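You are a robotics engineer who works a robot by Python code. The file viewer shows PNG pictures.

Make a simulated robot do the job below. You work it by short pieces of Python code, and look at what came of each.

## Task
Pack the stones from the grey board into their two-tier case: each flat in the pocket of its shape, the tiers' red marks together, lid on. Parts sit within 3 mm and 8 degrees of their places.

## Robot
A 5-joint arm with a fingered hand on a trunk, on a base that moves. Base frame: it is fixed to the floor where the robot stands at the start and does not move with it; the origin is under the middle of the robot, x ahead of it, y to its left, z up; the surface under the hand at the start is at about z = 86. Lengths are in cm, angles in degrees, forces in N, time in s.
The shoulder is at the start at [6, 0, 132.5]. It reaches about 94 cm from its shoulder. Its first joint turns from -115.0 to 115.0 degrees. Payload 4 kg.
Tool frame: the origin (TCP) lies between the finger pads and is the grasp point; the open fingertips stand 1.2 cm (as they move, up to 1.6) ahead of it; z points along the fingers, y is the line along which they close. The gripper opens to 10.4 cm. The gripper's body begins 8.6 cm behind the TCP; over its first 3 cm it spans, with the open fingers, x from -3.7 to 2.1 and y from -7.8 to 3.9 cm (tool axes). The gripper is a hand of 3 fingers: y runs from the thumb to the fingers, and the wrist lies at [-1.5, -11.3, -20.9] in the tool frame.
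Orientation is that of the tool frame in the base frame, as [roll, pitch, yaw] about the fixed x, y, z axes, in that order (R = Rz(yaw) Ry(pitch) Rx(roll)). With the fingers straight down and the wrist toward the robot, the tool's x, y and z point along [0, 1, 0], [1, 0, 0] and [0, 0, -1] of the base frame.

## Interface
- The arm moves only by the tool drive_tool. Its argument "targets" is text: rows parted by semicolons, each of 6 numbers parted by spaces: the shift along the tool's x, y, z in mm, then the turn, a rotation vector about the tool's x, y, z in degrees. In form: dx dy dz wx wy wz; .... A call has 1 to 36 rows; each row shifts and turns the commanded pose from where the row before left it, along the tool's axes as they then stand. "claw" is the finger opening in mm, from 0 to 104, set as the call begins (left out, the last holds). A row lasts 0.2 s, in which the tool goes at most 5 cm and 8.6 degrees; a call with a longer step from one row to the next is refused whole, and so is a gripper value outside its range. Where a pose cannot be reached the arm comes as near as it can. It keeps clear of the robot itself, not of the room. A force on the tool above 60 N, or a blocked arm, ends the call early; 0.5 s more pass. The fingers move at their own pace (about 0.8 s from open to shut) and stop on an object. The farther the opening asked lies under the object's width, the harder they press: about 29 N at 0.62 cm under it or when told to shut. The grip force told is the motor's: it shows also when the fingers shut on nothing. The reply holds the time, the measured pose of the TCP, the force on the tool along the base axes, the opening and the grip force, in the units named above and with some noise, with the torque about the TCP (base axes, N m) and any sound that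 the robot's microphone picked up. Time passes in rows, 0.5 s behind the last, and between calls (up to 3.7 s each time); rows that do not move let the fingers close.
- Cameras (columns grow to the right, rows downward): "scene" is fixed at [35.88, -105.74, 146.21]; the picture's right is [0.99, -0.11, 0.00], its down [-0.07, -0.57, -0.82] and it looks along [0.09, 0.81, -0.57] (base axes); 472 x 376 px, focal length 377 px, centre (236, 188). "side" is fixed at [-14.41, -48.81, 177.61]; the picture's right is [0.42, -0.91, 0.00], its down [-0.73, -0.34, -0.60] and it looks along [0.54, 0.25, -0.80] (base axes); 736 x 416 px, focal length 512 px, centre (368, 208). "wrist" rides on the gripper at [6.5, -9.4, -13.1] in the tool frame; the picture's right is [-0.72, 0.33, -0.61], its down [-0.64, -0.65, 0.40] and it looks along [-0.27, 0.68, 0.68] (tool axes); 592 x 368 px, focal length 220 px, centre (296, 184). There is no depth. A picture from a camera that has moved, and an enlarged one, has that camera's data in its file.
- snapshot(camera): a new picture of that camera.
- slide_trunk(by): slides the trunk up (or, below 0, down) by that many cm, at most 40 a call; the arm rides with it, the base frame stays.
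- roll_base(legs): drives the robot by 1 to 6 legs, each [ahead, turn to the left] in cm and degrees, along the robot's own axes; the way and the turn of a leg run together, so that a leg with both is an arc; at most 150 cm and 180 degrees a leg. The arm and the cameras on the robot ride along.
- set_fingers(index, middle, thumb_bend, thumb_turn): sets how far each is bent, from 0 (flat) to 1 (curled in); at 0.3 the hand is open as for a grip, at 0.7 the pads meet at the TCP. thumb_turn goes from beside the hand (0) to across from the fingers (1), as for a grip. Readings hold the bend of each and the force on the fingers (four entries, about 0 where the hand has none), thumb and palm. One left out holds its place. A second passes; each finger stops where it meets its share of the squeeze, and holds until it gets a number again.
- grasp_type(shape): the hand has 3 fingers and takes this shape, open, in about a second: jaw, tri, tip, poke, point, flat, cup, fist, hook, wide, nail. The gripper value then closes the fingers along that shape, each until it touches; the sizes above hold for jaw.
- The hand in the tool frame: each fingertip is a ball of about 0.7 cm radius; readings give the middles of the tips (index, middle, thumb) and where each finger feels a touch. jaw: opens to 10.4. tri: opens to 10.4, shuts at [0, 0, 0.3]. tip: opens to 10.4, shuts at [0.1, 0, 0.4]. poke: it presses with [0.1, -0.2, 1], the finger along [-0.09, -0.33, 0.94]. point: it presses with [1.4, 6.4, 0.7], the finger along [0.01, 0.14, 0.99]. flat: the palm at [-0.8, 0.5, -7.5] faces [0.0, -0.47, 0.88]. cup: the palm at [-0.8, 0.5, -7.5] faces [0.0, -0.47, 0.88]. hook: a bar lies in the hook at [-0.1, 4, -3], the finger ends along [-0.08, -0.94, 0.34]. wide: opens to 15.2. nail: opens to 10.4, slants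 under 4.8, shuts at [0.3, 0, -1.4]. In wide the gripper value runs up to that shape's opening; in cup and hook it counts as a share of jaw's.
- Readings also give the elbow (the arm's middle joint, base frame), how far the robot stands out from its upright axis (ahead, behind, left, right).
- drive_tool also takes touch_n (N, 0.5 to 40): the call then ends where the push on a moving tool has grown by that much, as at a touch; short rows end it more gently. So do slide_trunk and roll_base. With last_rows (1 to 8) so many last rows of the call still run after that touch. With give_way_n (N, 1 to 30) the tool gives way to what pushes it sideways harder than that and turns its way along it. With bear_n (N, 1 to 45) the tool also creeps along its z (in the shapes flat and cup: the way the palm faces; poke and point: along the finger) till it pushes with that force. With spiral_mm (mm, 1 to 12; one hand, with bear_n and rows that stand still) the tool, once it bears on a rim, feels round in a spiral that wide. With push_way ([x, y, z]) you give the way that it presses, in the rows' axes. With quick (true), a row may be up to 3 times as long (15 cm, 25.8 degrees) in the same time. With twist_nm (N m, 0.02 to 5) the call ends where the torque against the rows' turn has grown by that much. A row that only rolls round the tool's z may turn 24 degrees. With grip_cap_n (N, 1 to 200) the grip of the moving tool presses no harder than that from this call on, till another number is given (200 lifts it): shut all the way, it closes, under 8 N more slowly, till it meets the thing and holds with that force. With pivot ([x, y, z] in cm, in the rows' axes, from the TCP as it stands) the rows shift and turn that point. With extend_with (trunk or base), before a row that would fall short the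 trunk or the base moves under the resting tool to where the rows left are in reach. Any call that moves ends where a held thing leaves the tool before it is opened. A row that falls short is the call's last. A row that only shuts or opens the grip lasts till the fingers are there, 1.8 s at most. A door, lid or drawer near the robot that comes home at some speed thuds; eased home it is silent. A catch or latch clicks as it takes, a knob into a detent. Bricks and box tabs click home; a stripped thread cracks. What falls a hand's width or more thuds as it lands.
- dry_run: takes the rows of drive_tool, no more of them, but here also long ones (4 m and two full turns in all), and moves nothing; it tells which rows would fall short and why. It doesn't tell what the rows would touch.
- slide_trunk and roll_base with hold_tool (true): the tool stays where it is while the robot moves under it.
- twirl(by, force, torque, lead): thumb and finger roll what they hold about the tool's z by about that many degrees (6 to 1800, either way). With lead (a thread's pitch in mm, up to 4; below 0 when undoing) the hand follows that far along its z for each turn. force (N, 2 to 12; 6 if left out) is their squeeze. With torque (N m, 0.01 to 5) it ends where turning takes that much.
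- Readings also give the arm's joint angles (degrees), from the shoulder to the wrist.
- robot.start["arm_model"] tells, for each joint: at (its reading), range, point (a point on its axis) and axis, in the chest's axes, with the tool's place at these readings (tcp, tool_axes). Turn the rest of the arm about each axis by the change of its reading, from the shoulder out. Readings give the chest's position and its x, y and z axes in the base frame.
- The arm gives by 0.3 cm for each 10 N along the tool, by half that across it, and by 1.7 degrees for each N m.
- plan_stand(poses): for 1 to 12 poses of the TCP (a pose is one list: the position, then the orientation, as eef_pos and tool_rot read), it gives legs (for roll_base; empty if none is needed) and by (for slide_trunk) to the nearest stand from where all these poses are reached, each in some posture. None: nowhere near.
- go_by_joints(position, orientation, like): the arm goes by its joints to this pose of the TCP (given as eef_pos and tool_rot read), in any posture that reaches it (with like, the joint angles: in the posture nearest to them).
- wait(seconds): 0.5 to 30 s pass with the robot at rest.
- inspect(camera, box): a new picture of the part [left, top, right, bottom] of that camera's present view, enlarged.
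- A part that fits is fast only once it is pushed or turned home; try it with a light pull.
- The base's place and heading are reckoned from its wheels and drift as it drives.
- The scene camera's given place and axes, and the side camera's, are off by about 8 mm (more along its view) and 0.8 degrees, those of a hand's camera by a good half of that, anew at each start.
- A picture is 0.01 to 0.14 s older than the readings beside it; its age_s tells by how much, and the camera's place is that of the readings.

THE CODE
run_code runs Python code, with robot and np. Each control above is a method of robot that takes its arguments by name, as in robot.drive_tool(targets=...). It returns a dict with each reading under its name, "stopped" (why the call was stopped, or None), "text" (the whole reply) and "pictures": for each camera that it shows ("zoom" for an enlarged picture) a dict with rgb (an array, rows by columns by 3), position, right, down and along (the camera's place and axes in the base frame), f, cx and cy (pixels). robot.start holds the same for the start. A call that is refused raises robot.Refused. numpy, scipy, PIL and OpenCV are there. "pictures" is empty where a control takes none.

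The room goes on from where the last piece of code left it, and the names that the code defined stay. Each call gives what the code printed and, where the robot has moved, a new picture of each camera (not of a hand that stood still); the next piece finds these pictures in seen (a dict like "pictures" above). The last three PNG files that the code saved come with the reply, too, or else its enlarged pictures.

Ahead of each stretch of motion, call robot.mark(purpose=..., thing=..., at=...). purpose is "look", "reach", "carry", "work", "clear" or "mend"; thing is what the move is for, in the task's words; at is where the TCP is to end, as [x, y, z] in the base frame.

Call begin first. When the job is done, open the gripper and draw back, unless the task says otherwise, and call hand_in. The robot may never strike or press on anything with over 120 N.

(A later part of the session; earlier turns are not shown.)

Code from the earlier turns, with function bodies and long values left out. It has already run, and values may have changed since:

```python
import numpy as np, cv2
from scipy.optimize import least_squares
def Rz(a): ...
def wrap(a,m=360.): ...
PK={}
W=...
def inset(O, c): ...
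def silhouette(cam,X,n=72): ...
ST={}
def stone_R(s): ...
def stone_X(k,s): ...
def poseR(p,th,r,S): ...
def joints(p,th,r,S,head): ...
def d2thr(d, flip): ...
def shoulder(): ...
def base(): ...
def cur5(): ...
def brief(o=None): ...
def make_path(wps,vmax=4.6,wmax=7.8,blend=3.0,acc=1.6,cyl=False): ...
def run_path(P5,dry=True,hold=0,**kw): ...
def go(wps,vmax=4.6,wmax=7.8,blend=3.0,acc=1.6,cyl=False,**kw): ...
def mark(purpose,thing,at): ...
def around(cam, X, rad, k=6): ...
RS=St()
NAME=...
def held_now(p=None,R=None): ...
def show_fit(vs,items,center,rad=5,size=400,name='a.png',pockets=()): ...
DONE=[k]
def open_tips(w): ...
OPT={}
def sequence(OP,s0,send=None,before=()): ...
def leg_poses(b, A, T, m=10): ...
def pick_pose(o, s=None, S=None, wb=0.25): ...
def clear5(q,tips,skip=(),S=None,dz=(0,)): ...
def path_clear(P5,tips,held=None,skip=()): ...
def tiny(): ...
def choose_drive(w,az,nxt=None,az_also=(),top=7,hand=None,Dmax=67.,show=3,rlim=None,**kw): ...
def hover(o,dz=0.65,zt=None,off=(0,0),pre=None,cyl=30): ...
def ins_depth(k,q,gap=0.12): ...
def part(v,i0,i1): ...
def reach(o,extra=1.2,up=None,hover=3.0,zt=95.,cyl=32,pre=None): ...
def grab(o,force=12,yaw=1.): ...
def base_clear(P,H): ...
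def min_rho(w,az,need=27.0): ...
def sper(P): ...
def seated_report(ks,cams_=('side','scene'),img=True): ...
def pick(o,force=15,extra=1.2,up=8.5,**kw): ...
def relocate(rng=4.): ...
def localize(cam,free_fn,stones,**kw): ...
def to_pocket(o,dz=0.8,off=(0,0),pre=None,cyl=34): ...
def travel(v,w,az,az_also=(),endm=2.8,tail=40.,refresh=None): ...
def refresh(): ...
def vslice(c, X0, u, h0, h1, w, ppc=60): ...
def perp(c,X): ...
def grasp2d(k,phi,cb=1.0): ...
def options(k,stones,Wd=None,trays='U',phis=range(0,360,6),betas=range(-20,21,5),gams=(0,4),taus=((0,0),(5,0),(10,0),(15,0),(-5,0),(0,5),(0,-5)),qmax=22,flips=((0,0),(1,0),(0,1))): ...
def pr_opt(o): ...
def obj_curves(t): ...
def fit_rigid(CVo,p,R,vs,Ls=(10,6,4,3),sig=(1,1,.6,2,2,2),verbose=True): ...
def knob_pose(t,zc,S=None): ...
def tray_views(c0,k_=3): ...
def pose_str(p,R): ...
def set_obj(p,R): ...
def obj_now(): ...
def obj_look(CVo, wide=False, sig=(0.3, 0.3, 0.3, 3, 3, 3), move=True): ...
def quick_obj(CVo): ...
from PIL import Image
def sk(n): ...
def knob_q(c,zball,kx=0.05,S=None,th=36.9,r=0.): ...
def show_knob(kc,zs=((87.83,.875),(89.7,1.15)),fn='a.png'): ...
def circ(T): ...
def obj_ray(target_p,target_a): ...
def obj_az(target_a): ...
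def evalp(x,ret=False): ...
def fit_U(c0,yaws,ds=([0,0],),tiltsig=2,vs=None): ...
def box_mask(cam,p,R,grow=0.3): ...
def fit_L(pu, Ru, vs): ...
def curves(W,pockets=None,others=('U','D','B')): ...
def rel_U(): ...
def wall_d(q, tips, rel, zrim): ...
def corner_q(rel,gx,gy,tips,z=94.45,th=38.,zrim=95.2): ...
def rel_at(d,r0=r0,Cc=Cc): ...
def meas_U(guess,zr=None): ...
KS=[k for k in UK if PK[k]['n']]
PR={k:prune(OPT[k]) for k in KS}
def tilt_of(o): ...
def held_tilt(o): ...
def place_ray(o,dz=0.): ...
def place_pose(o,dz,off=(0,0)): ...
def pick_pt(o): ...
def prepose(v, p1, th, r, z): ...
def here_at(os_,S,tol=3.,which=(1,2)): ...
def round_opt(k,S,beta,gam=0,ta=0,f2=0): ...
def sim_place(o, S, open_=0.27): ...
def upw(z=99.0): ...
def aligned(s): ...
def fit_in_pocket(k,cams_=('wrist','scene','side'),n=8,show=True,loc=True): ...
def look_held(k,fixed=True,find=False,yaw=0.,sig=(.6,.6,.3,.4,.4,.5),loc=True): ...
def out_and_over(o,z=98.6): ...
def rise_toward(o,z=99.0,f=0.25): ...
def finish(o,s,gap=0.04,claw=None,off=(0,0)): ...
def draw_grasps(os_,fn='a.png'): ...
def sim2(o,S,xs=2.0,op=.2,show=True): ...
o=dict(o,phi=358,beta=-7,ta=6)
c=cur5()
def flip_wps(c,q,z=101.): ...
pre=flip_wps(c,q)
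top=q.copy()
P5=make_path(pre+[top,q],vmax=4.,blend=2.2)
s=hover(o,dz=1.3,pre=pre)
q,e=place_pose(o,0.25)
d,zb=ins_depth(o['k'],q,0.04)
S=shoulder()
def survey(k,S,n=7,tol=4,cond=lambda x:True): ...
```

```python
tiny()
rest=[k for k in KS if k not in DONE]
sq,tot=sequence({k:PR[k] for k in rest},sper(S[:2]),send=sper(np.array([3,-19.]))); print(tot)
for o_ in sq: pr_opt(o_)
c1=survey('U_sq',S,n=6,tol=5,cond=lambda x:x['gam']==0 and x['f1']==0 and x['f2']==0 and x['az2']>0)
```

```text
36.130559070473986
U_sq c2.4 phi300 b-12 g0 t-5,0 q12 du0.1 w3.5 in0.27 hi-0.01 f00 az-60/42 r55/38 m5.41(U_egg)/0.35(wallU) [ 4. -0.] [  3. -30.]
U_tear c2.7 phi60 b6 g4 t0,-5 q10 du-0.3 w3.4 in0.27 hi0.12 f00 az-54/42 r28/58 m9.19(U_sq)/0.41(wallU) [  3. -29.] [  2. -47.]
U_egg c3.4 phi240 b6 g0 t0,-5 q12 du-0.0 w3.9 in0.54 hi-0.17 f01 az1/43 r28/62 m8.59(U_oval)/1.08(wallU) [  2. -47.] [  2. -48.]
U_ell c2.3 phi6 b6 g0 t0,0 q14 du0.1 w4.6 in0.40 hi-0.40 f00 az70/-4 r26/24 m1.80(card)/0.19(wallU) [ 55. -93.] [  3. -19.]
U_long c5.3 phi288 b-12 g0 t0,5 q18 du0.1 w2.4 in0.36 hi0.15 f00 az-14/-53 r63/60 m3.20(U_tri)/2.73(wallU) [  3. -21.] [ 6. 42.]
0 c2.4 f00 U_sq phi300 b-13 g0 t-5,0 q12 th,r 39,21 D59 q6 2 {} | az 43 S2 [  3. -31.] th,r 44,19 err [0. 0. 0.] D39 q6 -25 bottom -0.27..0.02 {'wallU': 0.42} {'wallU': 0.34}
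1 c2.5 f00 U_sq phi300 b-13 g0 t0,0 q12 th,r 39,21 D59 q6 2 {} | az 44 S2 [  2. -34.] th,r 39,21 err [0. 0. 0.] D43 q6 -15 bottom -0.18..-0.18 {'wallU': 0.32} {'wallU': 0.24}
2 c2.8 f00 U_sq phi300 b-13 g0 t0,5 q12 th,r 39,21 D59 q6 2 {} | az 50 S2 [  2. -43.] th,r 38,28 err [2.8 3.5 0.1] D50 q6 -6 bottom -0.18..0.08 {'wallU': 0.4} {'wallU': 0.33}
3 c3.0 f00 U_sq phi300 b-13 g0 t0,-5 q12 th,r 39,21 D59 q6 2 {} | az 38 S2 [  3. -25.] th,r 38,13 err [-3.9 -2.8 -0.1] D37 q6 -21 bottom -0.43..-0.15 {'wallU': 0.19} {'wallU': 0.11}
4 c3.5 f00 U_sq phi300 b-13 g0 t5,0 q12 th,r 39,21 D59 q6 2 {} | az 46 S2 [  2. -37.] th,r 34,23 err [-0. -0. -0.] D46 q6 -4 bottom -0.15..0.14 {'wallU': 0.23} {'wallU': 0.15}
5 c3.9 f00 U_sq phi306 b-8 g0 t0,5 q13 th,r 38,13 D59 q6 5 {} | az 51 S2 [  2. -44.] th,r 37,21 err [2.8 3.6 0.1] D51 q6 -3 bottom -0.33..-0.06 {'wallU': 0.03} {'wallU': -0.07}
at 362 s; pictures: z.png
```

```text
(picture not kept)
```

```python
tiny()
o=dict(c1[0],tb=-3); sim2(o,S)
q,g=pick_pose(o); c=cur5()
up=c.copy(); up[2]=97.5; up[0]-=.25
f=lambda t,z,th,u: np.r_[c[:2]+t*(q[:2]-c[:2]),z,th,c[4]+u*(q[4]-c[4])]
mark('clear',NAME['U_oval'],up[:3])
a=c.copy(); a[2]+=1.5; a[0]-=.1
r=go([a,up],vmax=2.2,acc=1.2,blend=.5); brief()
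reach(o,extra=1.2,pre=[f(.1,101.5,3,.1),f(.7,100.5,14,.7)],zt=94.)
seated_report(['U_oval'])
ok=grab(o,force=10); print(ok); tiny()
```

```text
U_sq phi300 b-13 g0 t-5,-3 q12 th,r 39,21 D59 q6 2 {} | az 39 S2 [  3. -27.] th,r 43,14 err [-2.3 -1.8 -0.1] D37 q6 -28 bottom -0.27..0.07 {'wallU': 0.33} {'wallU': 0.25}
t 363.3 stop: None | tcp [52.15  5.58 97.37] th,r [ -31.2 -167.6] yaw_y 177.2 F [0.2, -0.3, 0.0] w 6.57 grip 0.0 ff [0.0, 0.1, 0.0, 0.0, 0.0, 0.0] base [-3.1 -2.4 41.6] Sz 119.7
pick [ 40.2 -57.   88.5  38.8  20.6] phi 300 beta -12.7 gam 0.0 q 12 w 3.46 z [1.35 0.98 1.29] clear {} path {} D 58.7
t 371.7 stop: None | tcp [ 40.24 -57.13  91.47] th,r [38.8 20.4] yaw_y -74.7 F [0.1, 0.0, 0.6] w 4.71 grip 0.0 ff [0.1, 0.1, 0.0, 0.0, 0.0, 0.0] base [-3.1 -2.5 41.6] Sz 119.7
U_oval off [ 0.05 -0.02 -0.05] yaw 0.3 tilt [ 0.8 -0.1] [(0, nan), (34, 1.0)]
corr [-0.16 -0.22 -3.06 -0.07 -0.16] phi 300 beta -12.5 gam 0.0 {'U_sq': 0.6}
t 372.9 stop: None | tcp [ 40.18 -57.01  88.45] th,r [38.9 20.2] yaw_y -74.9 F [-0.3, -0.3, -0.2] w 4.71 grip 0.1 ff [0.0, 0.0, 0.0, 0.0, 0.0, 0.1] base [-2.9 -2.  41.4] Sz 119.7
t 374.6 stop: None | tcp [ 40.17 -57.02  88.46] th,r [38.9 20.2] yaw_y -74.9 F [-0.4, 0.6, -0.7] w 3.03 grip 7.2 ff [3.6, 2.3, 0.0, 0.0, 5.9, 0.1] base [-2.9 -2.  41.4] Sz 119.7
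tips [[0.62, 2.25, 0.43], [-1.19, 1.93, 0.4], [0.0, -2.42, 0.28]] touch [[0.49, 1.78, 0.29], [-0.78, 1.44, 0.4], [-0.09, -1.83, 0.33]]
held [ 40.25 -56.98  87.81] a -16.1 tilt [-0.5  0.7] [(25, 1.0), (25, 1.0)] slip [-0.03 -0.04  0.06] [-0.5 -0.8  0.9]
moved [-0.03  0.05  0.02] turned -1.0
True
at 375 s; pictures: scene, wrist, side, a.png, z.png
```

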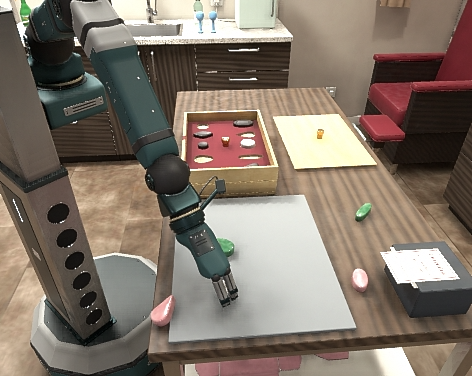

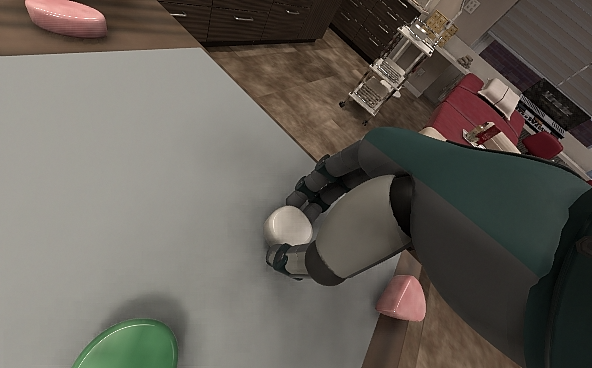

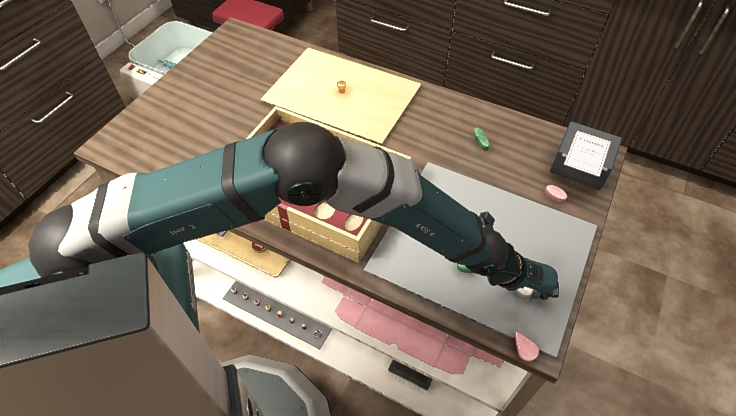

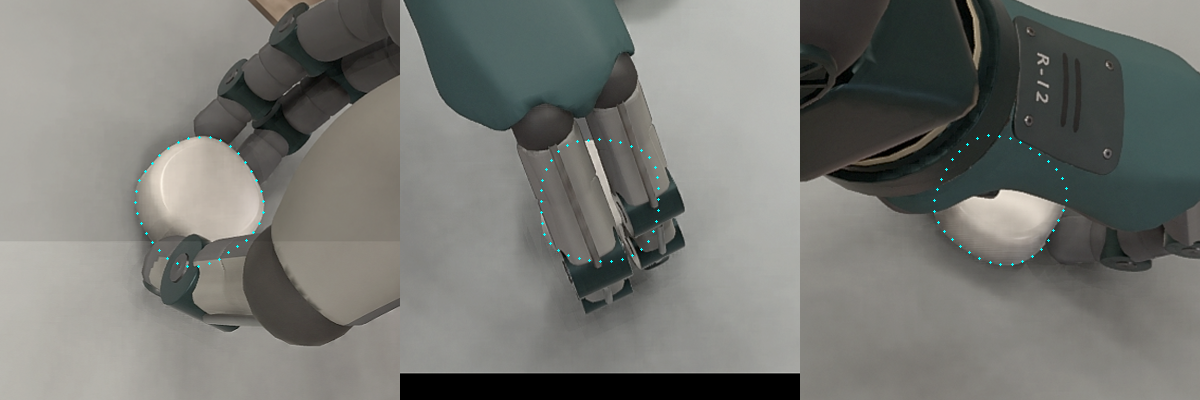

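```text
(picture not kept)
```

```python
tiny()
k=o['k']; w,az,yaw,pp,RR=place_ray(o); print('az',az,min_rho(w,az))
nx=sq[1]; v=choose_drive(w,az,az_also=(-56,),rlim=(0,min_rho(w,az)+6),show=5)
th_,r_=d2thr(RR.T@[0,0,-1.],0)
def prepose(v,p1,th,r,z):
    b=base(); e=v['end']; rel=Rz(-e[2])[:2,:2]@(p1[:2]-e[:2]); p=b[:2]+Rz(b[2])[:2,:2]@rel
    print('hand path',hand_path(v,p)); return np.r_[p,z,th,r]
def hand_path(v,p):
    b=base(); rel=Rz(-b[2])[:2,:2]@(p[:2]-b[:2]); out=[p[:2]]
    for n in range(1,len(v['legs'])+1):
        for f in (.5,1):
            L=v['legs'][:n].copy(); L[-1]*=f; P,H=leg_poses(b,L[None,:,0],L[None,:,1],4); out.append(P[0,-1]+Rz(H[0,-1])[:2,:2]@rel)
    return np.round(out).tolist()
pq=prepose(v,pp,th_,r_,99.5); print(pq); print(hand_path(v,cur5()))
```

```text
az 41.02866978495808 37.5
109 109 [[-27.0, -52.0], [32.0, -39.0]] [ -1. -25. -49.] rho 37.4 of 43.5
110 110 [[-30.0, -49.0], [33.0, -37.0]] [ -1. -25. -45.] rho 36.9 of 43.5
118 118 [[-28.0, -55.0], [32.0, -47.0]] [ -4. -27. -60.] rho 42.2 of 43.5
118 118 [[-39.0, -31.0], [38.0, -40.0]] [ -1. -25. -30.] rho 35.8 of 43.5
124 124 [[-29.0, -1.0], [-4.0, -45.0], [27.0, -10.0]] [ -2. -27. -15.] rho 35.6 of 43.5
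hand path [[-34.0, 38.0], [-25.0, 42.0], [-15.0, 41.0], [15.0, 28.0], [40.0, 6.0]]
[-34.35  38.46  99.5   42.92  15.24]
[[40.0, -57.0], [-0.0, -77.0], [-46.0, -77.0], [-52.0, -73.0], [-57.0, -67.0]]
at 375 s; pictures: z.png
```

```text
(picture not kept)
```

```python
tiny()
def fit_drive(x0,w,az,rho,az_also=(),endm=2.8,margin=2.5,wr=.3):
    b=base(); u=np.array([np.cos(np.radians(az)),np.sin(np.radians(az))]); x0=np.array(x0,float)
    def f(x):
        L=x.reshape(-1,2); P,H=leg_poses(b,L[None,:,0],L[None,:,1],10); h=np.radians(H[0,-1]); d=w[:2]-P[0,-1]-6*np.array([np.cos(h),np.sin(h)]); c=base_clear(P,H)[0]
        return np.r_[(d[0]*u[1]-d[1]*u[0])*2,(d@u-rho)*wr,4*np.maximum(0,min(margin,c[0])-c),4*max(0,endm-c[-1]),[max(0,abs(wrap(H[0,-1]-a))-104) for a in (az,)+tuple(az_also)],np.sqrt(np.abs(L)*[1,.6]+1).ravel()*.25]
    so=least_squares(f,x0.ravel()); L=so.x.reshape(-1,2); v=part(dict(legs=L),0,len(L)); v['rho']=rho+so.fun[1]/wr
    print('legs',L.round(1).tolist(),'end',v['end'].round(1),'miss %.1f rho %.1f minclear %.1f'%(so.fun[0]/2,v['rho'],v['minclear'])); return v
v=fit_drive([[0,42],[-28,0],[0,-38]],w,az,38.5,az_also=(-55,))
v2=fit_drive([[-14,80],[-14,-72]],w,az,38.5,az_also=(-55,))
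print(hand_path(v,np.array([54.,-4.])),hand_path(v2,np.array([54.,-4.])))
```

```text
legs [[-6.4, 46.3], [-30.4, 0.0], [5.4, -56.9]] end [ -4.1 -33.6  30.9] miss 0.0 rho 39.4 minclear 2.5
legs [[-36.4, 85.9], [2.9, -111.6]] end [ -5.3 -32.6  15.7] miss 0.1 rho 40.2 minclear 2.4
[[54.0, -4.0], [48.0, 16.0], [35.0, 32.0], [35.0, 17.0], [34.0, 2.0], [49.0, -20.0], [51.0, -46.0]] [[54.0, -4.0], [32.0, 19.0], [-0.0, 22.0], [44.0, -7.0], [45.0, -59.0]]
at 375 s; pictures: z.png
```

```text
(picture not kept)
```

```python
tiny()
t0=[x for x in OPT['U_tear'] if x['phi']==60 and x['beta']==6 and x['gam']==0 and x['f1']==0 and x['f2']==0 and x['tb']==-5][0]
for S_ in ([1,-30.5,120],[1.5,-27,120]):
    print(S_)
    for phi,b_,g_ in ((60,0,0),(60,2,3),(66,4,0),(66,6,3),(72,8,0)):
        sim2(dict(t0,phi=phi,beta=b_,gam=g_),np.array(S_,float))
for tb in (-3,-5,-7):
    print(tb,place_ray(dict(o,tb=tb))[1])
```

```text
[1, -30.5, 120]
U_tear phi60 b1 g-0 t0,-5 q10 th,r 45,20 D29 q6 -50 {} | az 49 S2 [  1. -62.] th,r 38,-11 err [-2.  -4.7 -0.1] D68 q6 29 bottom -0.64..-0.18 {'U_oval': 1.05, 'wallU': 0.42} {'U_oval': 0.98, 'wallU': 0.37}
U_tear phi60 b3 g3 t0,-5 q10 th,r 41,19 D30 q6 -44 {} | az 46 S2 [  2. -56.] th,r 34,-14 err [-3.4 -3.4 -0.1] D66 q6 26 bottom -0.33..0.04 {'U_oval': 0.88, 'wallU': 0.28} {'U_oval': 0.79, 'wallU': 0.24}
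U_tear phi66 b5 g-0 t0,-5 q10 th,r 45,13 D29 q6 -50 {} | az 50 S2 [  1. -63.] th,r 42,-17 err [ 0.6 -6.8 -0.2] D68 q6 25 bottom -0.66..-0.02 {'U_oval': 1.06, 'wallU': 1.01} {'U_oval': 0.99, 'wallU': 0.95}
U_tear phi66 b7 g3 t0,-5 q10 th,r 42,12 D30 q6 -44 {} | az 47 S2 [  2. -58.] th,r 34,-20 err [-3.2 -3.4 -0.1] D67 q6 29 bottom -0.29..0.08 {'U_oval': 0.68, 'wallU': 0.8} {'U_oval': 0.58, 'wallU': 0.75}
U_tear phi72 b9 g-0 t0,-5 q10 th,r 46,6 D29 q6 -51 {} | az 51 S2 [  1. -66.] th,r 47,-23 err [ 4.5 -9.8 -0.2] D68 q6 19 bottom -0.61..0.32 {} {}
[1.5, -27, 120]
U_tear phi59 b4 g-0 t0,-5 q11 th,r 44,16 D32 q6 -44 {} | az 45 S2 [  1. -54.] th,r 37,-15 err [-3.4 -3.3 -0.1] D63 q6 17 bottom -0.55..-0.19 {'U_oval': 0.91, 'wallU': 0.44} {'U_oval': 0.83, 'wallU': 0.38}
U_tear phi60 b5 g3 t0,-5 q11 th,r 41,15 D32 q6 -39 {} | az 43 S2 [  2. -49.] th,r 34,-18 err [-3.5 -3.1 -0.1] D60 q6 15 bottom -0.28..0.06 {'U_oval': 0.86, 'wallU': 0.35} {'U_oval': 0.77, 'wallU': 0.3}
U_tear phi65 b8 g-0 t0,-5 q10 th,r 45,9 D32 q6 -45 {} | az 46 S2 [  1. -56.] th,r 37,-21 err [-3.3 -3.3 -0.1] D64 q6 19 bottom -0.48..-0.12 {'U_oval': 0.74, 'wallU': 0.88} {'U_oval': 0.64, 'wallU': 0.83}
U_tear phi66 b9 g3 t0,-5 q10 th,r 42,8 D32 q6 -40 {} | az 44 S2 [  2. -51.] th,r 35,-24 err [-3.4 -3.1 -0.1] D61 q6 16 bottom -0.24..0.10 {'U_oval': 0.66, 'wallU': 0.85} {'U_oval': 0.56, 'wallU': 0.8}
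U_tear phi71 b12 g-0 t0,-5 q10 th,r 46,3 D31 q6 -47 {} | az 48 S2 [  1. -58.] th,r 38,-26 err [-3.1 -3.3 -0.1] D66 q6 22 bottom -0.36..-0.01 {'U_oval': 0.62} {'U_oval': 0.52}
-3 41.02866978495808
-5 38.819527438739556
-7 36.56953850673855
at 375 s; pictures: z.png
```

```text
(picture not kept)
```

```python
tiny()
o=dict(o,tb=-5); w,az,yaw,pp,RR=place_ray(o)
mark('carry',NAME[k],pp)
c=cur5(); th_,r_=d2thr(RR.T@[0,0,-1.],0); a=c.copy(); a[2]+=3; b=np.r_[c[:2]+[2,10],99.3,c[3:]]; e=np.r_[55,-6,99.5,th_,r_]
P5=make_path([a,b,e],vmax=4.5,blend=3); print(path_clear(P5,RS.tips,RS.held)); run_path(P5); brief()
s,vs=look_held(k,yaw=1.); show_fit(vs,[(k,s)],s['p'],rad=5)
w,az,yaw,pp,RR=place_ray(o); print('az',az)
v=fit_drive([[-5,44],[-26,0],[4,-50]],w,az,37.5,az_also=(-54,)); print(hand_path(v,cur5()))
if v['minclear']>2.2:
    travel(v,w,az); print(shoulder(),RS.fixed)
tiny()
```

```text
{}
t 378.3 stop: None | tcp [54.91 -6.06 99.98] th,r [42.6 12.3] yaw_y -20.7 F [1.4, 0.2, -0.3] w 3.05 grip 7.0 ff [4.0, 3.0, 0.0, 0.1, 6.4, 0.1] base [-2.9 -2.  41.4] Sz 119.7
held [54.75 -6.37 99.06] a 39.9 tilt [-5.2 -3. ] [(27, 1.0), (49, 1.0), (34, 1.0)] slip [-0.04 -0.    0.02] [ 0.8  1.1 -1.9]
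az 35.53661964626002
legs [[-5.8, 46.5], [-25.5, 0.0], [2.6, -38.5]] end [ -5.5 -30.3  49.3] miss 0.0 rho 38.5 minclear 2.5
[[55.0, -6.0], [50.0, 15.0], [37.0, 32.0], [37.0, 19.0], [36.0, 6.0], [47.0, -9.0], [52.0, -26.0]]
odo [ -4.6 -30.6  49.6] planned [ -5.5 -30.3  49.3] t 384.6 stop None
coarse [ 0.5  -0.25] 0.75 score 182 med 64 n 313
base [ -5.2 -31.   49.9] clear 4.7 
[ -1.35 -26.43 120.08] True
at 385 s; pictures: scene, wrist, side, a.png, z.png
```

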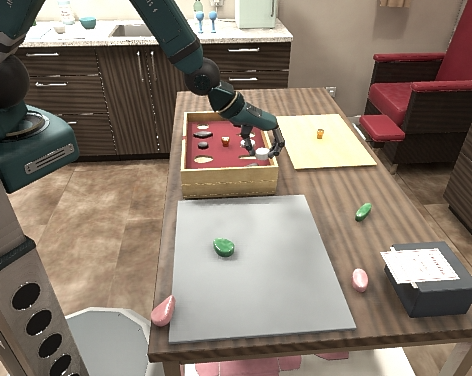

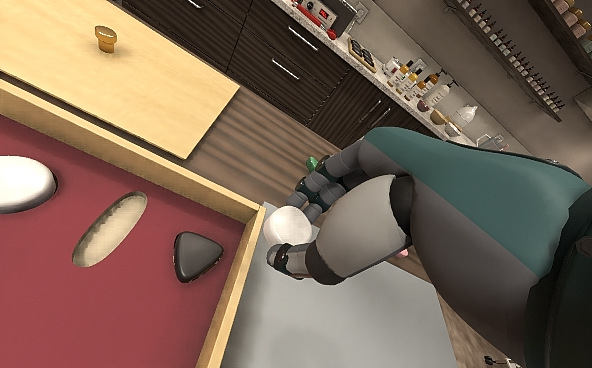

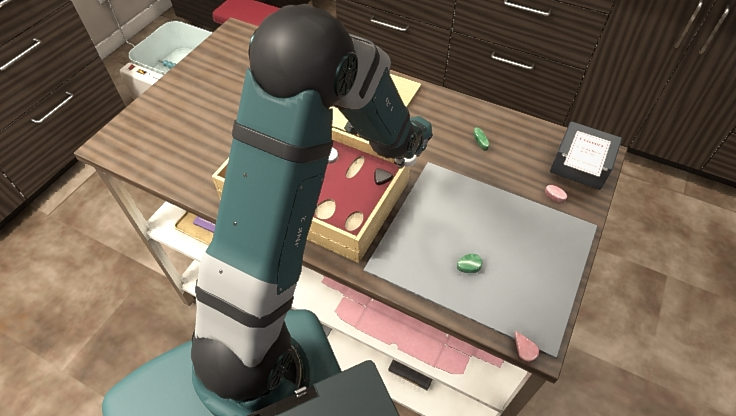

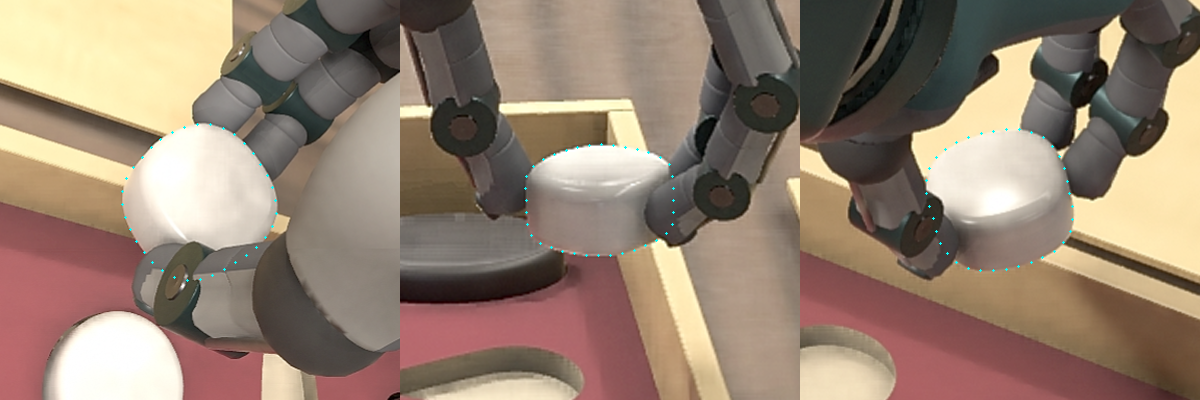

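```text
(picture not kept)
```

```python
tiny()
def preview(o,gap=.04,off=(0,0)):
    q,e=place_pose(o,0.25,off); d,zb=ins_depth(o['k'],q,gap); q[2]-=d; R=poseR(q[:3],q[3],q[4],shoulder())[0]; hs=held_now(q[:3],R); k=o['k']
    O=inset(PK[k]['O'],ST[k]['c']+.15); zr=(np.c_[O,np.full(len(O),-ST[k]['h']/2)]@stone_R(hs).T+hs['p'])[:,2]-W['Uin']
    print('final',q.round(1),'err',e.round(1),'tilt',hs['tilt'].round(1),'bottom %.2f..%.2f'%(zr.min(),zr.max()),clear5(q,RS.tips,skip=[k]),'walls',wall_d(q,RS.tips,rel_U(),W['Uz']).round(2),'tips',RS.tips[:,1])
preview(o)
s=to_pocket(o,dz=1.0); print(aligned(s)); preview(o); tiny()
```

```text
final [39.5  6.3 92.9 43.4 11.6] err [-3.6 -2.5 -0.1] tilt [-1.3 -6.9] bottom -0.36..0.03 {'wallU': 0.39} walls [12.55  0.97  0.39 24.21] tips [ 2.24  1.93 -2.41]
held [ 52.71 -26.32  99.07] a 47.4 tilt [-4.7 -3.7] [(27, 1.0)] slip [0.03 0.02 0.01] [-0.2  0.   0.9]
hover [39.5  6.3 94.1 43.3 10.4] err [-4.2 -2.9 -0.2] path {'wallU': 0.45} in {'wallU': 0.35} depth 0.27 D 39.1
t 387.6 stop: None | tcp [39.6   6.3  94.04] th,r [43.2 10.6] yaw_y 27.8 F [-0.6, -0.1, -0.3] w 2.92 grip 6.9 ff [4.5, 2.0, 0.1, 0.0, 5.7, 0.0] base [ -5.2 -31.   49.9] Sz 120.0
held [39.88  6.26 93.28] a 86.9 tilt [ 1.  -7.9] [(27, 0.96), (46, 0.89), (13, 1.0)] slip [-0.01  0.04  0.09] [-2.1  2.5  0.3]
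to pocket [-0.2   0.03] yaw 0.7
True
final [39.5  6.2 92.8 41.1 10.1] err [-2.6 -1.9 -0.1] tilt [-0.2 -6.3] bottom -0.52..-0.18 {'wallU': 0.4} walls [12.5   1.05  0.4  24.64] tips [ 2.17  1.93 -2.41]
at 388 s; pictures: scene, wrist, side, a.png, z.png
```

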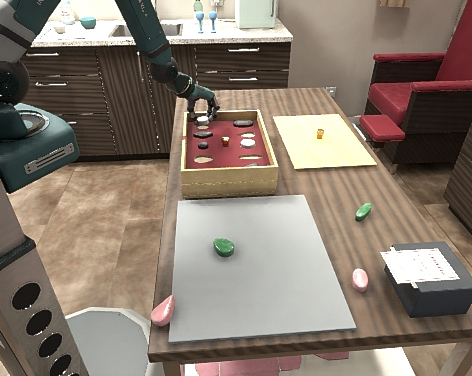

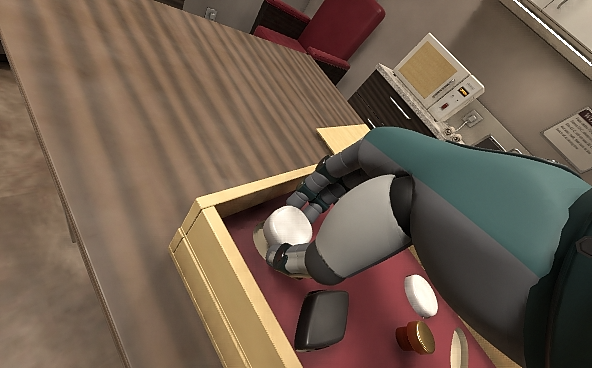

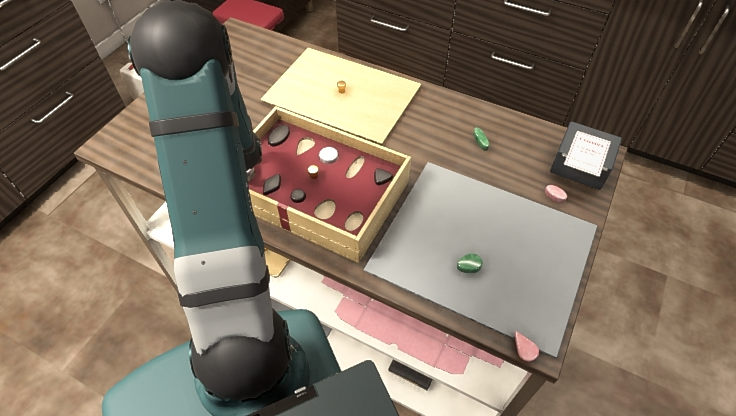

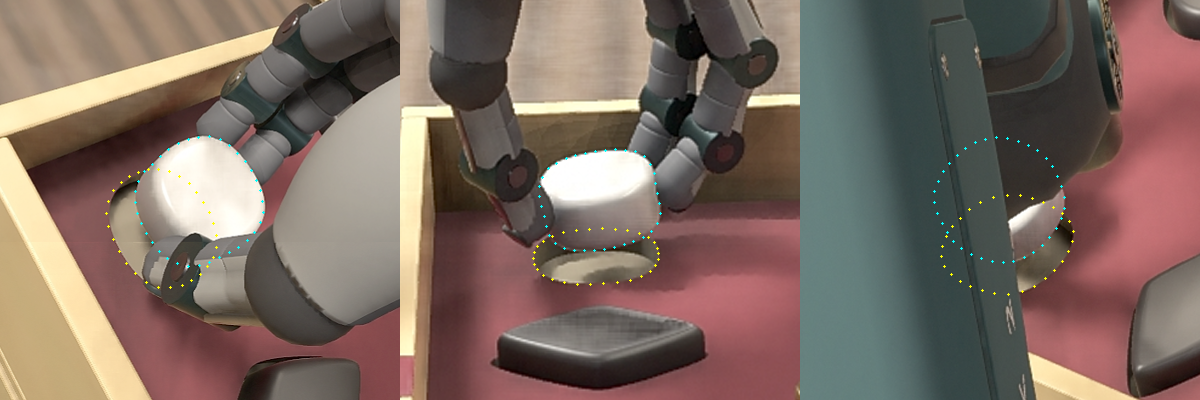

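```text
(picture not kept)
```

```python
tiny()
finish(o,s,claw=38,off=(-0.04,0)); tiny()
```

```text
insert [-0.27  0.05 -1.33 -2.1  -0.46] err [-2.6 -1.8 -0.1] depth 0.50 {'wallU': 0.4}
t 389.1 stop: None | tcp [39.43  6.17 92.89] th,r [41.2 10.2] yaw_y 28.3 F [-0.1, 1.9, 2.4] w 3.07 grip 9.5 ff [5.2, 2.3, 0.0, 0.1, 9.3, 0.0] base [ -5.1 -31.1  49.9] Sz 120.0
reached dz 0.08 dF [0.5 2.  2.7]
t 390.2 stop: None | tcp [39.44  6.16 92.85] th,r [41.2 10.2] yaw_y 28.3 F [0.3, 0.5, 2.5] w 3.76 grip 0.0 ff [0.1, 0.1, 0.1, 0.1, 2.8, 0.0] base [ -5.1 -31.1  49.9] Sz 120.0
[[0.65, 2.43, 0.35], [-1.1, 2.41, 0.37], [0.06, -2.64, 0.21]]
at 390 s; pictures: scene, wrist, side, a.png, z.png
```

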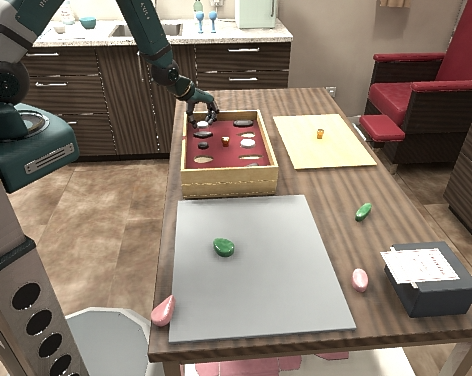

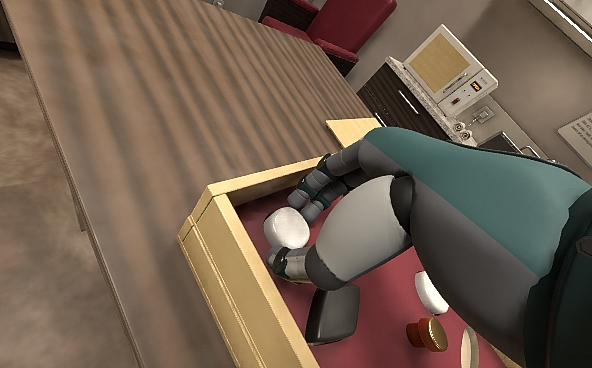

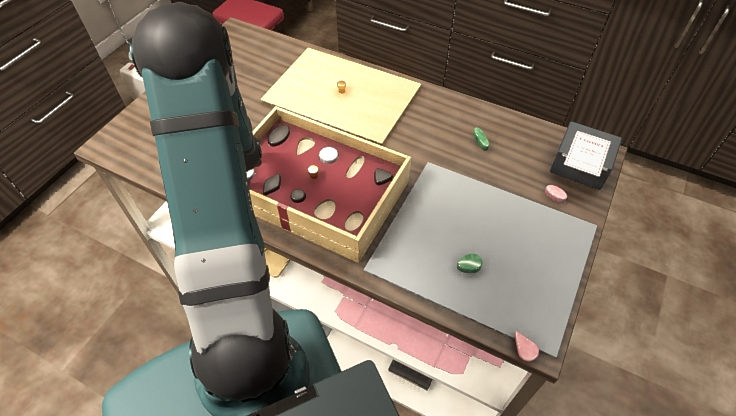

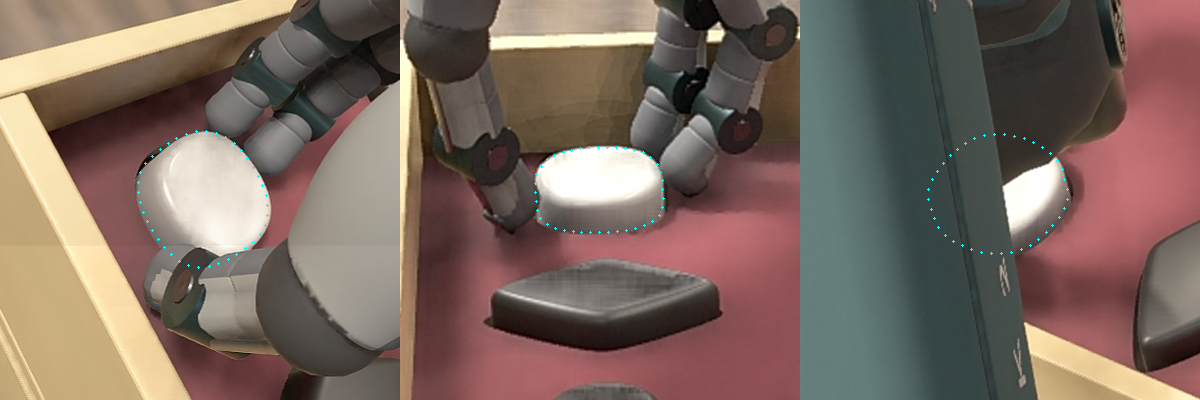

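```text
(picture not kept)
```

```python
tiny()
S=shoulder(); print(S,base())
for phi,b_,g_ in ((60,4,0),(63,5,0),(66,7,0),(66,7,2)): sim2(dict(t0,phi=phi,beta=b_,gam=g_),S)
o=dict(t0,phi=64,beta=6,gam=0); q,g=pick_pose(o); R=poseR(q[:3],q[3],q[4],S)[0]
k='U_tear'; c0=ST[k]['p']; vs=[around('scene',c0,6),around('side',c0,6)]; ims=[]
for cam in vs:
    uv=cam.proj(c0); sc=6*cam.f/((c0-cam.p)@cam.R[:,2]); size=600
    M=np.array([[size/(2*sc),0,size/2-uv[0]*size/(2*sc)],[0,size/(2*sc),size/2-uv[1]*size/(2*sc)]]); im=cv2.warpAffine(cam.rgb,M,(size,size),flags=cv2.INTER_CUBIC)
    for P in silhouette(cam,stone_X(k,ST[k]),50)[0]: cv2.circle(im,tuple((M@[P[0],P[1],1]).round().astype(int)),1,(0,255,255),-1)
    for T,col in zip(g['tips'],((255,0,0),(0,200,0),(0,0,255))):
        P=cam.proj(q[:3]+R@T); cv2.circle(im,tuple((M@[P[0],P[1],1]).round().astype(int)),int(.7*50),col,1)
    ims.append(im)
Image.fromarray(np.hstack(ims)).save('a.png')
print((q[:3]+g['tips']@R.T).round(2),(q[:3]+open_tips(g['w']+1.2)@R.T).round(2),g['z'])
```

```text
[ -1.21 -26.55 120.18] [ -5.08 -31.12  49.86]
U_tear phi60 b3 g0 t0,-5 q10 th,r 44,18 D33 q6 -43 {} | az 48 S2 [  1. -59.] th,r 37,-12 err [-3.3 -3.5 -0.1] D67 q6 27 bottom -0.58..-0.20 {'U_oval': 0.92, 'wallU': 0.41} {'U_oval': 0.84, 'wallU': 0.35}
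U_tear phi63 b5 g0 t0,-5 q10 th,r 45,15 D33 q6 -43 {} | az 48 S2 [  1. -60.] th,r 37,-15 err [-3.2 -3.4 -0.1] D68 q6 28 bottom -0.55..-0.18 {'U_oval': 0.83, 'wallU': 0.61} {'U_oval': 0.75, 'wallU': 0.56}
U_tear phi66 b6 g0 t0,-5 q10 th,r 45,11 D33 q6 -43 {} | az 49 S2 [  1. -61.] th,r 37,-18 err [-3.2 -3.4 -0.1] D68 q6 30 bottom -0.53..-0.16 {'U_oval': 0.74, 'wallU': 0.88} {'U_oval': 0.64, 'wallU': 0.84}
U_tear phi66 b7 g2 t0,-5 q10 th,r 43,11 D34 q6 -39 {} | az 47 S2 [  1. -57.] th,r 35,-20 err [-3.2 -3.3 -0.1] D66 q6 26 bottom -0.36..0.01 {'U_oval': 0.7, 'wallU': 0.84} {'U_oval': 0.6, 'wallU': 0.8}
[[ 30.01 -62.49  88.18]
 [ 28.52 -63.26  87.9 ]
 [ 27.41 -58.77  87.63]] [[ 30.37 -63.2   88.28]
 [ 28.9  -63.99  88.  ]
 [ 27.05 -58.06  87.53]] [1.21 1.37 1.35]
at 390 s; pictures: z.png, a.png
```

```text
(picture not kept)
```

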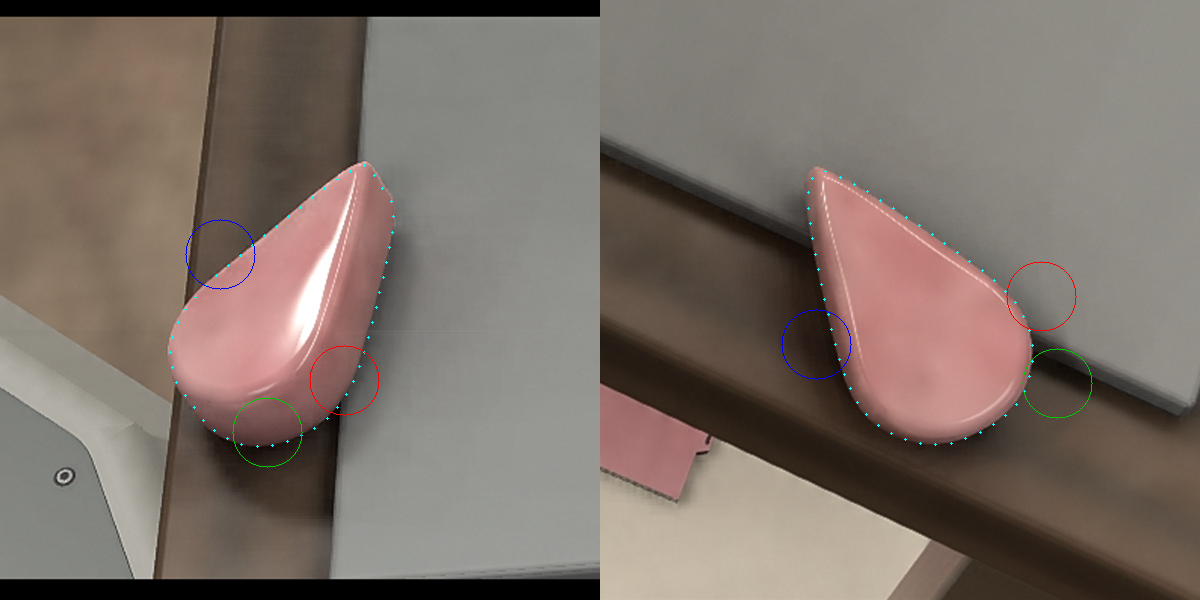

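```python
tiny()
o=dict(t0,phi=62,beta=5,gam=2); sim2(o,S)
q,g=pick_pose(o); c=cur5()
up=c.copy(); up[2]=98.6; up[1]-=.5
over=q.copy(); over[2]=97.5; over[:2]+=[2,8]
mid=np.r_[40,-28,99.,(c[3:]+q[3:])/2]
reach(o,extra=1.4,pre=[up,mid,over],zt=93.,cyl=40)
seated_report(['U_sq'],cams_=('scene',))
ok=grab(o,force=10); print(ok); tiny()
```

```text
U_tear phi62 b5 g2 t0,-5 q10 th,r 42,15 D34 q6 -39 {} | az 46 S2 [  2. -56.] th,r 35,-16 err [-3.3 -3.3 -0.1] D65 q6 24 bottom -0.39..-0.02 {'U_oval': 0.83, 'wallU': 0.49} {'U_oval': 0.74, 'wallU': 0.44}
pick [ 28.4 -60.8  88.1  42.4  15.2] phi 62 beta 4.6 gam 2.0 q 10 w 3.36 z [1.06 1.2  1.35] clear {} path {'U_sq': 0.71, 'wallU': 0.03} D 34.0
Traceback (most recent call last):
  File "code163", line 7, in <module>
    reach(o,extra=1.4,pre=[up,mid,over],zt=93.,cyl=40)
    ~~~~~^^^^^^^^^^^^^^^^^^^^^^^^^^^^^^^^^^^^^^^^^^^^^
  File "code56", line 12, in reach
    run_path(P5,**kw); RS.claw=kw.get('claw',RS.claw); brief(); RS.cur=o
    ~~~~~~~~^^^^^^^^^
RuntimeError: would fall short: row 11, 14 (row 11: joint 3 at its end (1 is at the shoulder); short by 1.0 cm and 1.0 degrees; another posture of the arm reaches the last pose; with extend_with the robot looks for a place from which the rows are in reach)
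fingertips at the last pose, as now bent (base frame): [[21.0, -68.6, 91.1], [19.4, -69.0, 90.7], [18.7, -64.0, 90.7]]
at 390 s; pictures: scene, wrist, side, z.png
```

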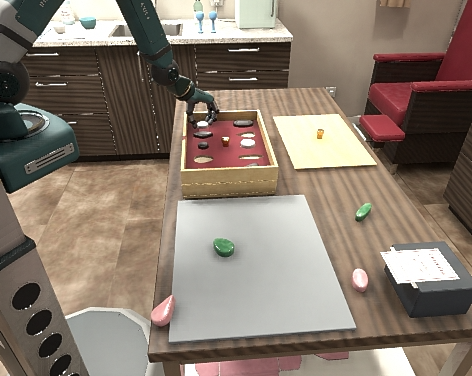

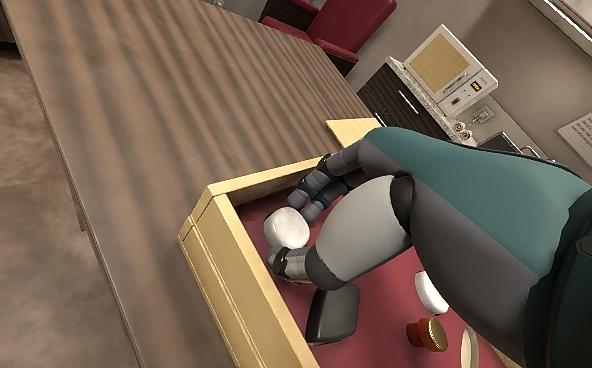

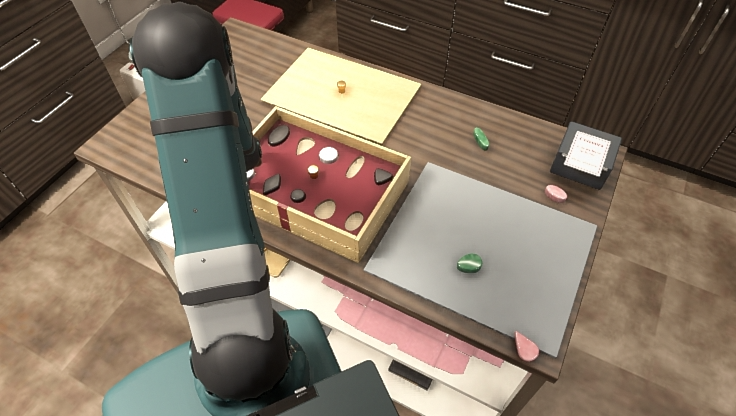

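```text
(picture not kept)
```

```python
tiny()
a=c+[.2,-.3,1.1,0,0]; up=c+[1.2,-1.6,5.9,0,0]
mid=np.r_[47,-26,99.,(c[3:]+q[3:])/2]; over=q.copy(); over[2]=96.5; over[:2]+=[4,5]
reach(o,extra=1.4,pre=[a,up,mid,over],zt=93.,cyl=40)
seated_report(['U_sq'],cams_=('scene',))
ok=grab(o,force=10); print(ok); tiny()
```

```text
pick [ 28.4 -60.8  88.1  42.4  15.2] phi 62 beta 4.6 gam 2.0 q 10 w 3.36 z [1.06 1.2  1.35] clear {} path {'U_sq': 0.71, 'wallU': 0.09} D 34.0
t 394.7 stop: None | tcp [ 28.38 -60.92  91.38] th,r [42.8 15.3] yaw_y -64.5 F [-0.9, 0.1, -0.3] w 4.82 grip 0.0 ff [0.0, 0.1, 0.0, 0.0, 0.0, 0.1] base [ -5.1 -31.1  49.9] Sz 120.0
U_sq off [-0.01  0.01  0.02] yaw 0.2 tilt [ 0.2 -0.6] [(30, 1.0)]
corr [-0.06 -0.38 -3.03 -0.47 -0.34] phi 62 beta 4.8 gam 2.0 {'U_tear': 0.63}
t 395.9 stop: None | tcp [ 28.51 -60.8   88.13] th,r [42.4 14.6] yaw_y -64.0 F [0.0, 0.1, -0.1] w 4.82 grip 0.0 ff [0.0, 0.0, 0.1, 0.1, 0.0, 0.0] base [ -5.1 -30.7  50. ] Sz 120.0
t 397.5 stop: None | tcp [ 28.5  -60.78  88.11] th,r [42.4 14.6] yaw_y -64.0 F [0.6, -0.6, -0.3] w 2.95 grip 10.1 ff [6.9, 3.6, 0.0, 0.1, 10.6, 0.1] base [ -5.1 -30.7  50. ] Sz 120.0
tips [[0.51, 2.02, 0.48], [-1.22, 2.04, 0.38], [0.04, -2.49, 0.35]] touch [[0.39, 1.61, 0.45], [-1.01, 1.64, 0.33], [0.03, -1.87, 0.29]]
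held [ 29.02 -60.    87.65] a -128.5 tilt [  1.  -15.1] [(32, 0.88), (18, 1.0), (11, 0.82)] slip [-0.06 -0.15 -0.07] [ 0.8 -0.7  2.4]
moved [-0.02  0.05  0.07] turned -2.4
True
at 398 s; pictures: scene, wrist, side, a.png, z.png
```

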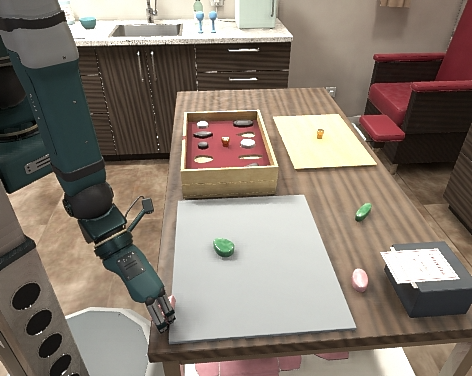

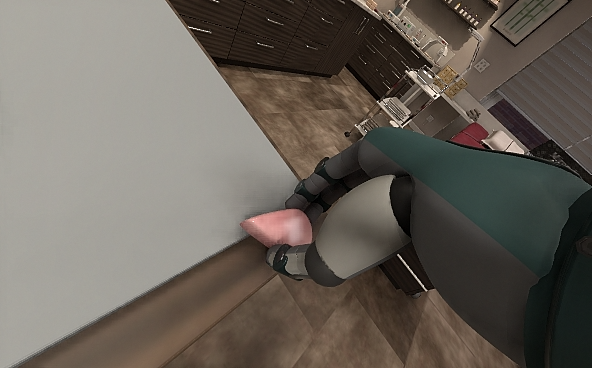

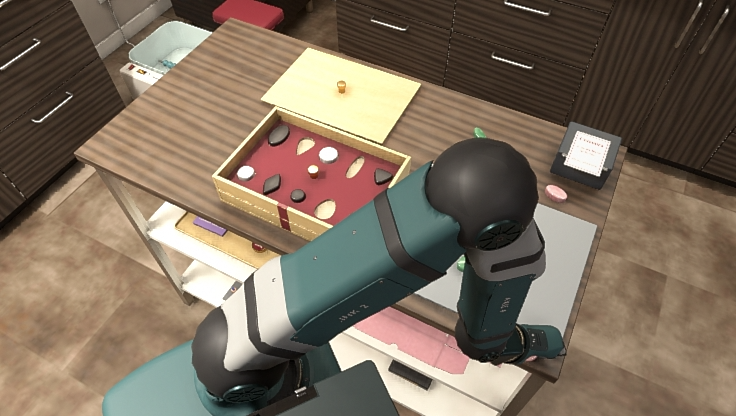

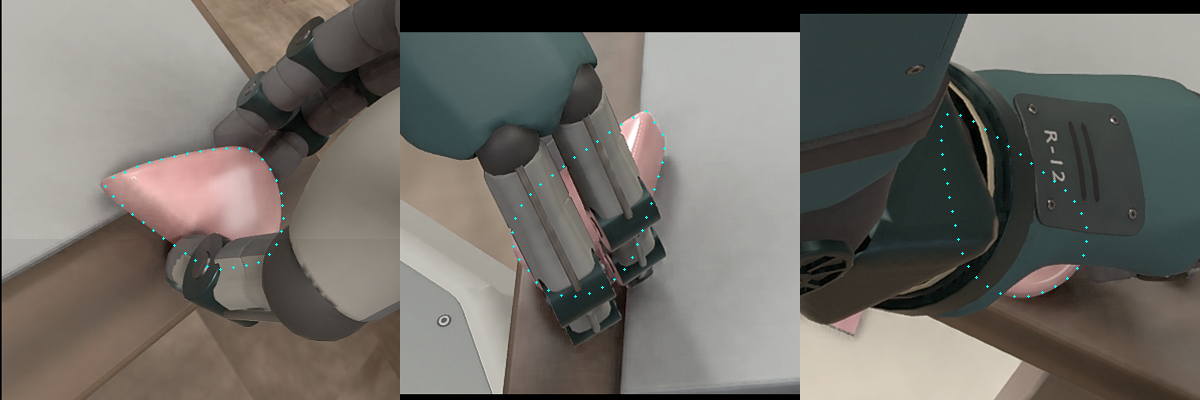

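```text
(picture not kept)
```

```python
tiny()
k=o['k']; w,az,yaw,pp,RR=place_ray(o); mark('carry',NAME[k],pp)
c=cur5(); th_,r_=d2thr(RR.T@[0,0,-1.],0); a=c+[.2,0,2.2,0,0]; b=np.r_[c[:2]+[7,5],97.5,c[3:]*.7+.3*np.array([th_,r_])]; e=np.r_[54,-36,99.5,th_,r_]
P5=make_path([a,b,e],vmax=4.3,blend=2.5); print(path_clear(P5,RS.tips,RS.held)); run_path(P5); brief()
s,vs=look_held(k,yaw=1.); show_fit(vs,[(k,s)],s['p'],rad=5)
for tb in (-4,-6,-8):
    w,az,yaw,pp,RR=place_ray(dict(o,tb=tb)); print(tb,'az %.1f'%az,min_rho(w,az),'y at x=1.5: %.1f'%(w[1]-(w[0]-1.5)*np.tan(np.radians(az))))
for y in (-50,-54,-58):
    print('egg from',y); survey('U_egg',np.array([1.5,y,120.]),n=4,cond=lambda x:abs(x['az2'])<70 and x['gam']==0)
tiny()
```

```text
{}
t 400.4 stop: None | tcp [ 53.79 -35.99  99.5 ] th,r [ 36.4 -15.2] yaw_y 1.4 F [0.1, -0.2, 0.3] w 2.95 grip 9.9 ff [7.0, 3.6, 0.0, 0.1, 10.2, 0.1] base [ -5.  -30.8  50. ] Sz 120.0
held [ 53.06 -35.56  98.86] a -62.5 tilt [-3.2 -2.4] [(34, 0.91), (48, 1.0), (36, 0.72)] slip [0.07 0.03 0.09] [-2.5  1.5 -0.7]
-4 az 47.6 67.0 y at x=1.5: -58.0
-6 az 44.8 62.5 y at x=1.5: -52.3
-8 az 42.1 58.5 y at x=1.5: -47.3
egg from -50
0 c2.9 f10 U_egg phi77 b16 g0 t0,0 q6 th,r -40,155 D53 q6 73 {} | az 55 S2 [  1. -66.] th,r 40,-25 err [-0. -0. -0.] D52 q6 -3 bottom -0.15..-0.15 {'U_small': 0.92} {'U_small': 0.8}
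1 c3.0 f10 U_egg phi72 b11 g-0 t0,0 q7 th,r -38,162 D53 q6 71 {} | az 56 S2 [  1. -69.] th,r 38,-18 err [-0. -0. -0.] D55 q6 2 bottom -0.29..-0.29 {'U_small': 0.94} {'U_small': 0.82}
2 c3.1 f10 U_egg phi72 b11 g-0 t0,5 q7 th,r -38,162 D53 q6 71 {} | az 62 S2 [  5. -79.] th,r 38,-10 err [2.1 4.3 0.1] D62 q6 13 bottom -0.51..-0.12 {'U_small': 1.05} {'U_small': 0.94}
3 c3.2 f10 U_egg phi77 b16 g0 t0,-5 q6 th,r -40,155 D53 q6 73 {} | az 50 S2 [  2. -56.] th,r 39,-32 err [-2.9 -3.2 -0.1] D44 q6 -13 bottom -0.17..0.16 {'U_small': 0.84} {'U_small': 0.71}
egg from -54
0 c2.9 f10 U_egg phi78 b11 g-0 t0,0 q6 th,r -38,162 D54 q6 72 {} | az 61 S2 [  4. -77.] th,r 38,-18 err [-0. -0. -0.] D60 q6 10 bottom -0.28..-0.28 {'U_small': 0.95} {'U_small': 0.83}
1 c3.2 f10 U_egg phi83 b16 g0 t0,-5 q6 th,r -40,155 D54 q6 74 {} | az 55 S2 [  1. -66.] th,r 39,-32 err [-2.6 -3.5 -0.1] D52 q6 -3 bottom -0.16..0.17 {'U_small': 0.94} {'U_small': 0.81}
2 c3.2 f10 U_egg phi78 b11 g-0 t0,-5 q6 th,r -38,162 D54 q6 72 {} | az 55 S2 [  1. -67.] th,r 38,-26 err [-2.7 -3.6 -0.1] D54 q6 0 bottom -0.31..0.04 {'U_small': 0.88} {'U_small': 0.75}
3 c3.4 f10 U_egg phi83 b16 g0 t0,0 q6 th,r -40,155 D54 q6 74 {} | az 61 S2 [  3. -75.] th,r 40,-25 err [-0. -0. -0.] D59 q6 6 bottom -0.14..-0.14 {'U_small': 1.01} {'U_small': 0.89}
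egg from -58
0 c3.2 f10 U_egg phi84 b12 g-0 t0,-5 q6 th,r -39,161 D54 q6 73 {} | az 61 S2 [  3. -76.] th,r 38,-26 err [-2.3 -3.9 -0.1] D60 q6 10 bottom -0.30..0.06 {'U_small': 0.97} {'U_small': 0.84}
1 c3.4 f10 U_egg phi84 b12 g-0 t0,0 q6 th,r -39,161 D54 q6 73 {} | az 67 S2 [  9. -84.] th,r 39,-19 err [-0. -0. -0.] D64 q6 17 bottom -0.26..-0.26 {'U_small': 1.02} {'U_small': 0.9}
2 c3.5 f10 U_egg phi84 b12 g-0 t-5,0 q6 th,r -39,161 D54 q6 73 {} | az 68 S2 [ 10. -85.] th,r 43,-17 err [-0. -0. -0.] D63 q6 10 bottom -0.23..0.08 {} {}
3 c4.1 f10 U_egg phi55 b-14 g0 t0,-5 q13 th,r -39,-157 D56 q6 75 {} | az 65 S2 [  8. -83.] th,r 39,16 err [-2.2 -4.2 -0.1] D64 q6 15 bottom -0.44..-0.05 {} {}
at 400 s; pictures: scene, wrist, side, a.png, z.png
```

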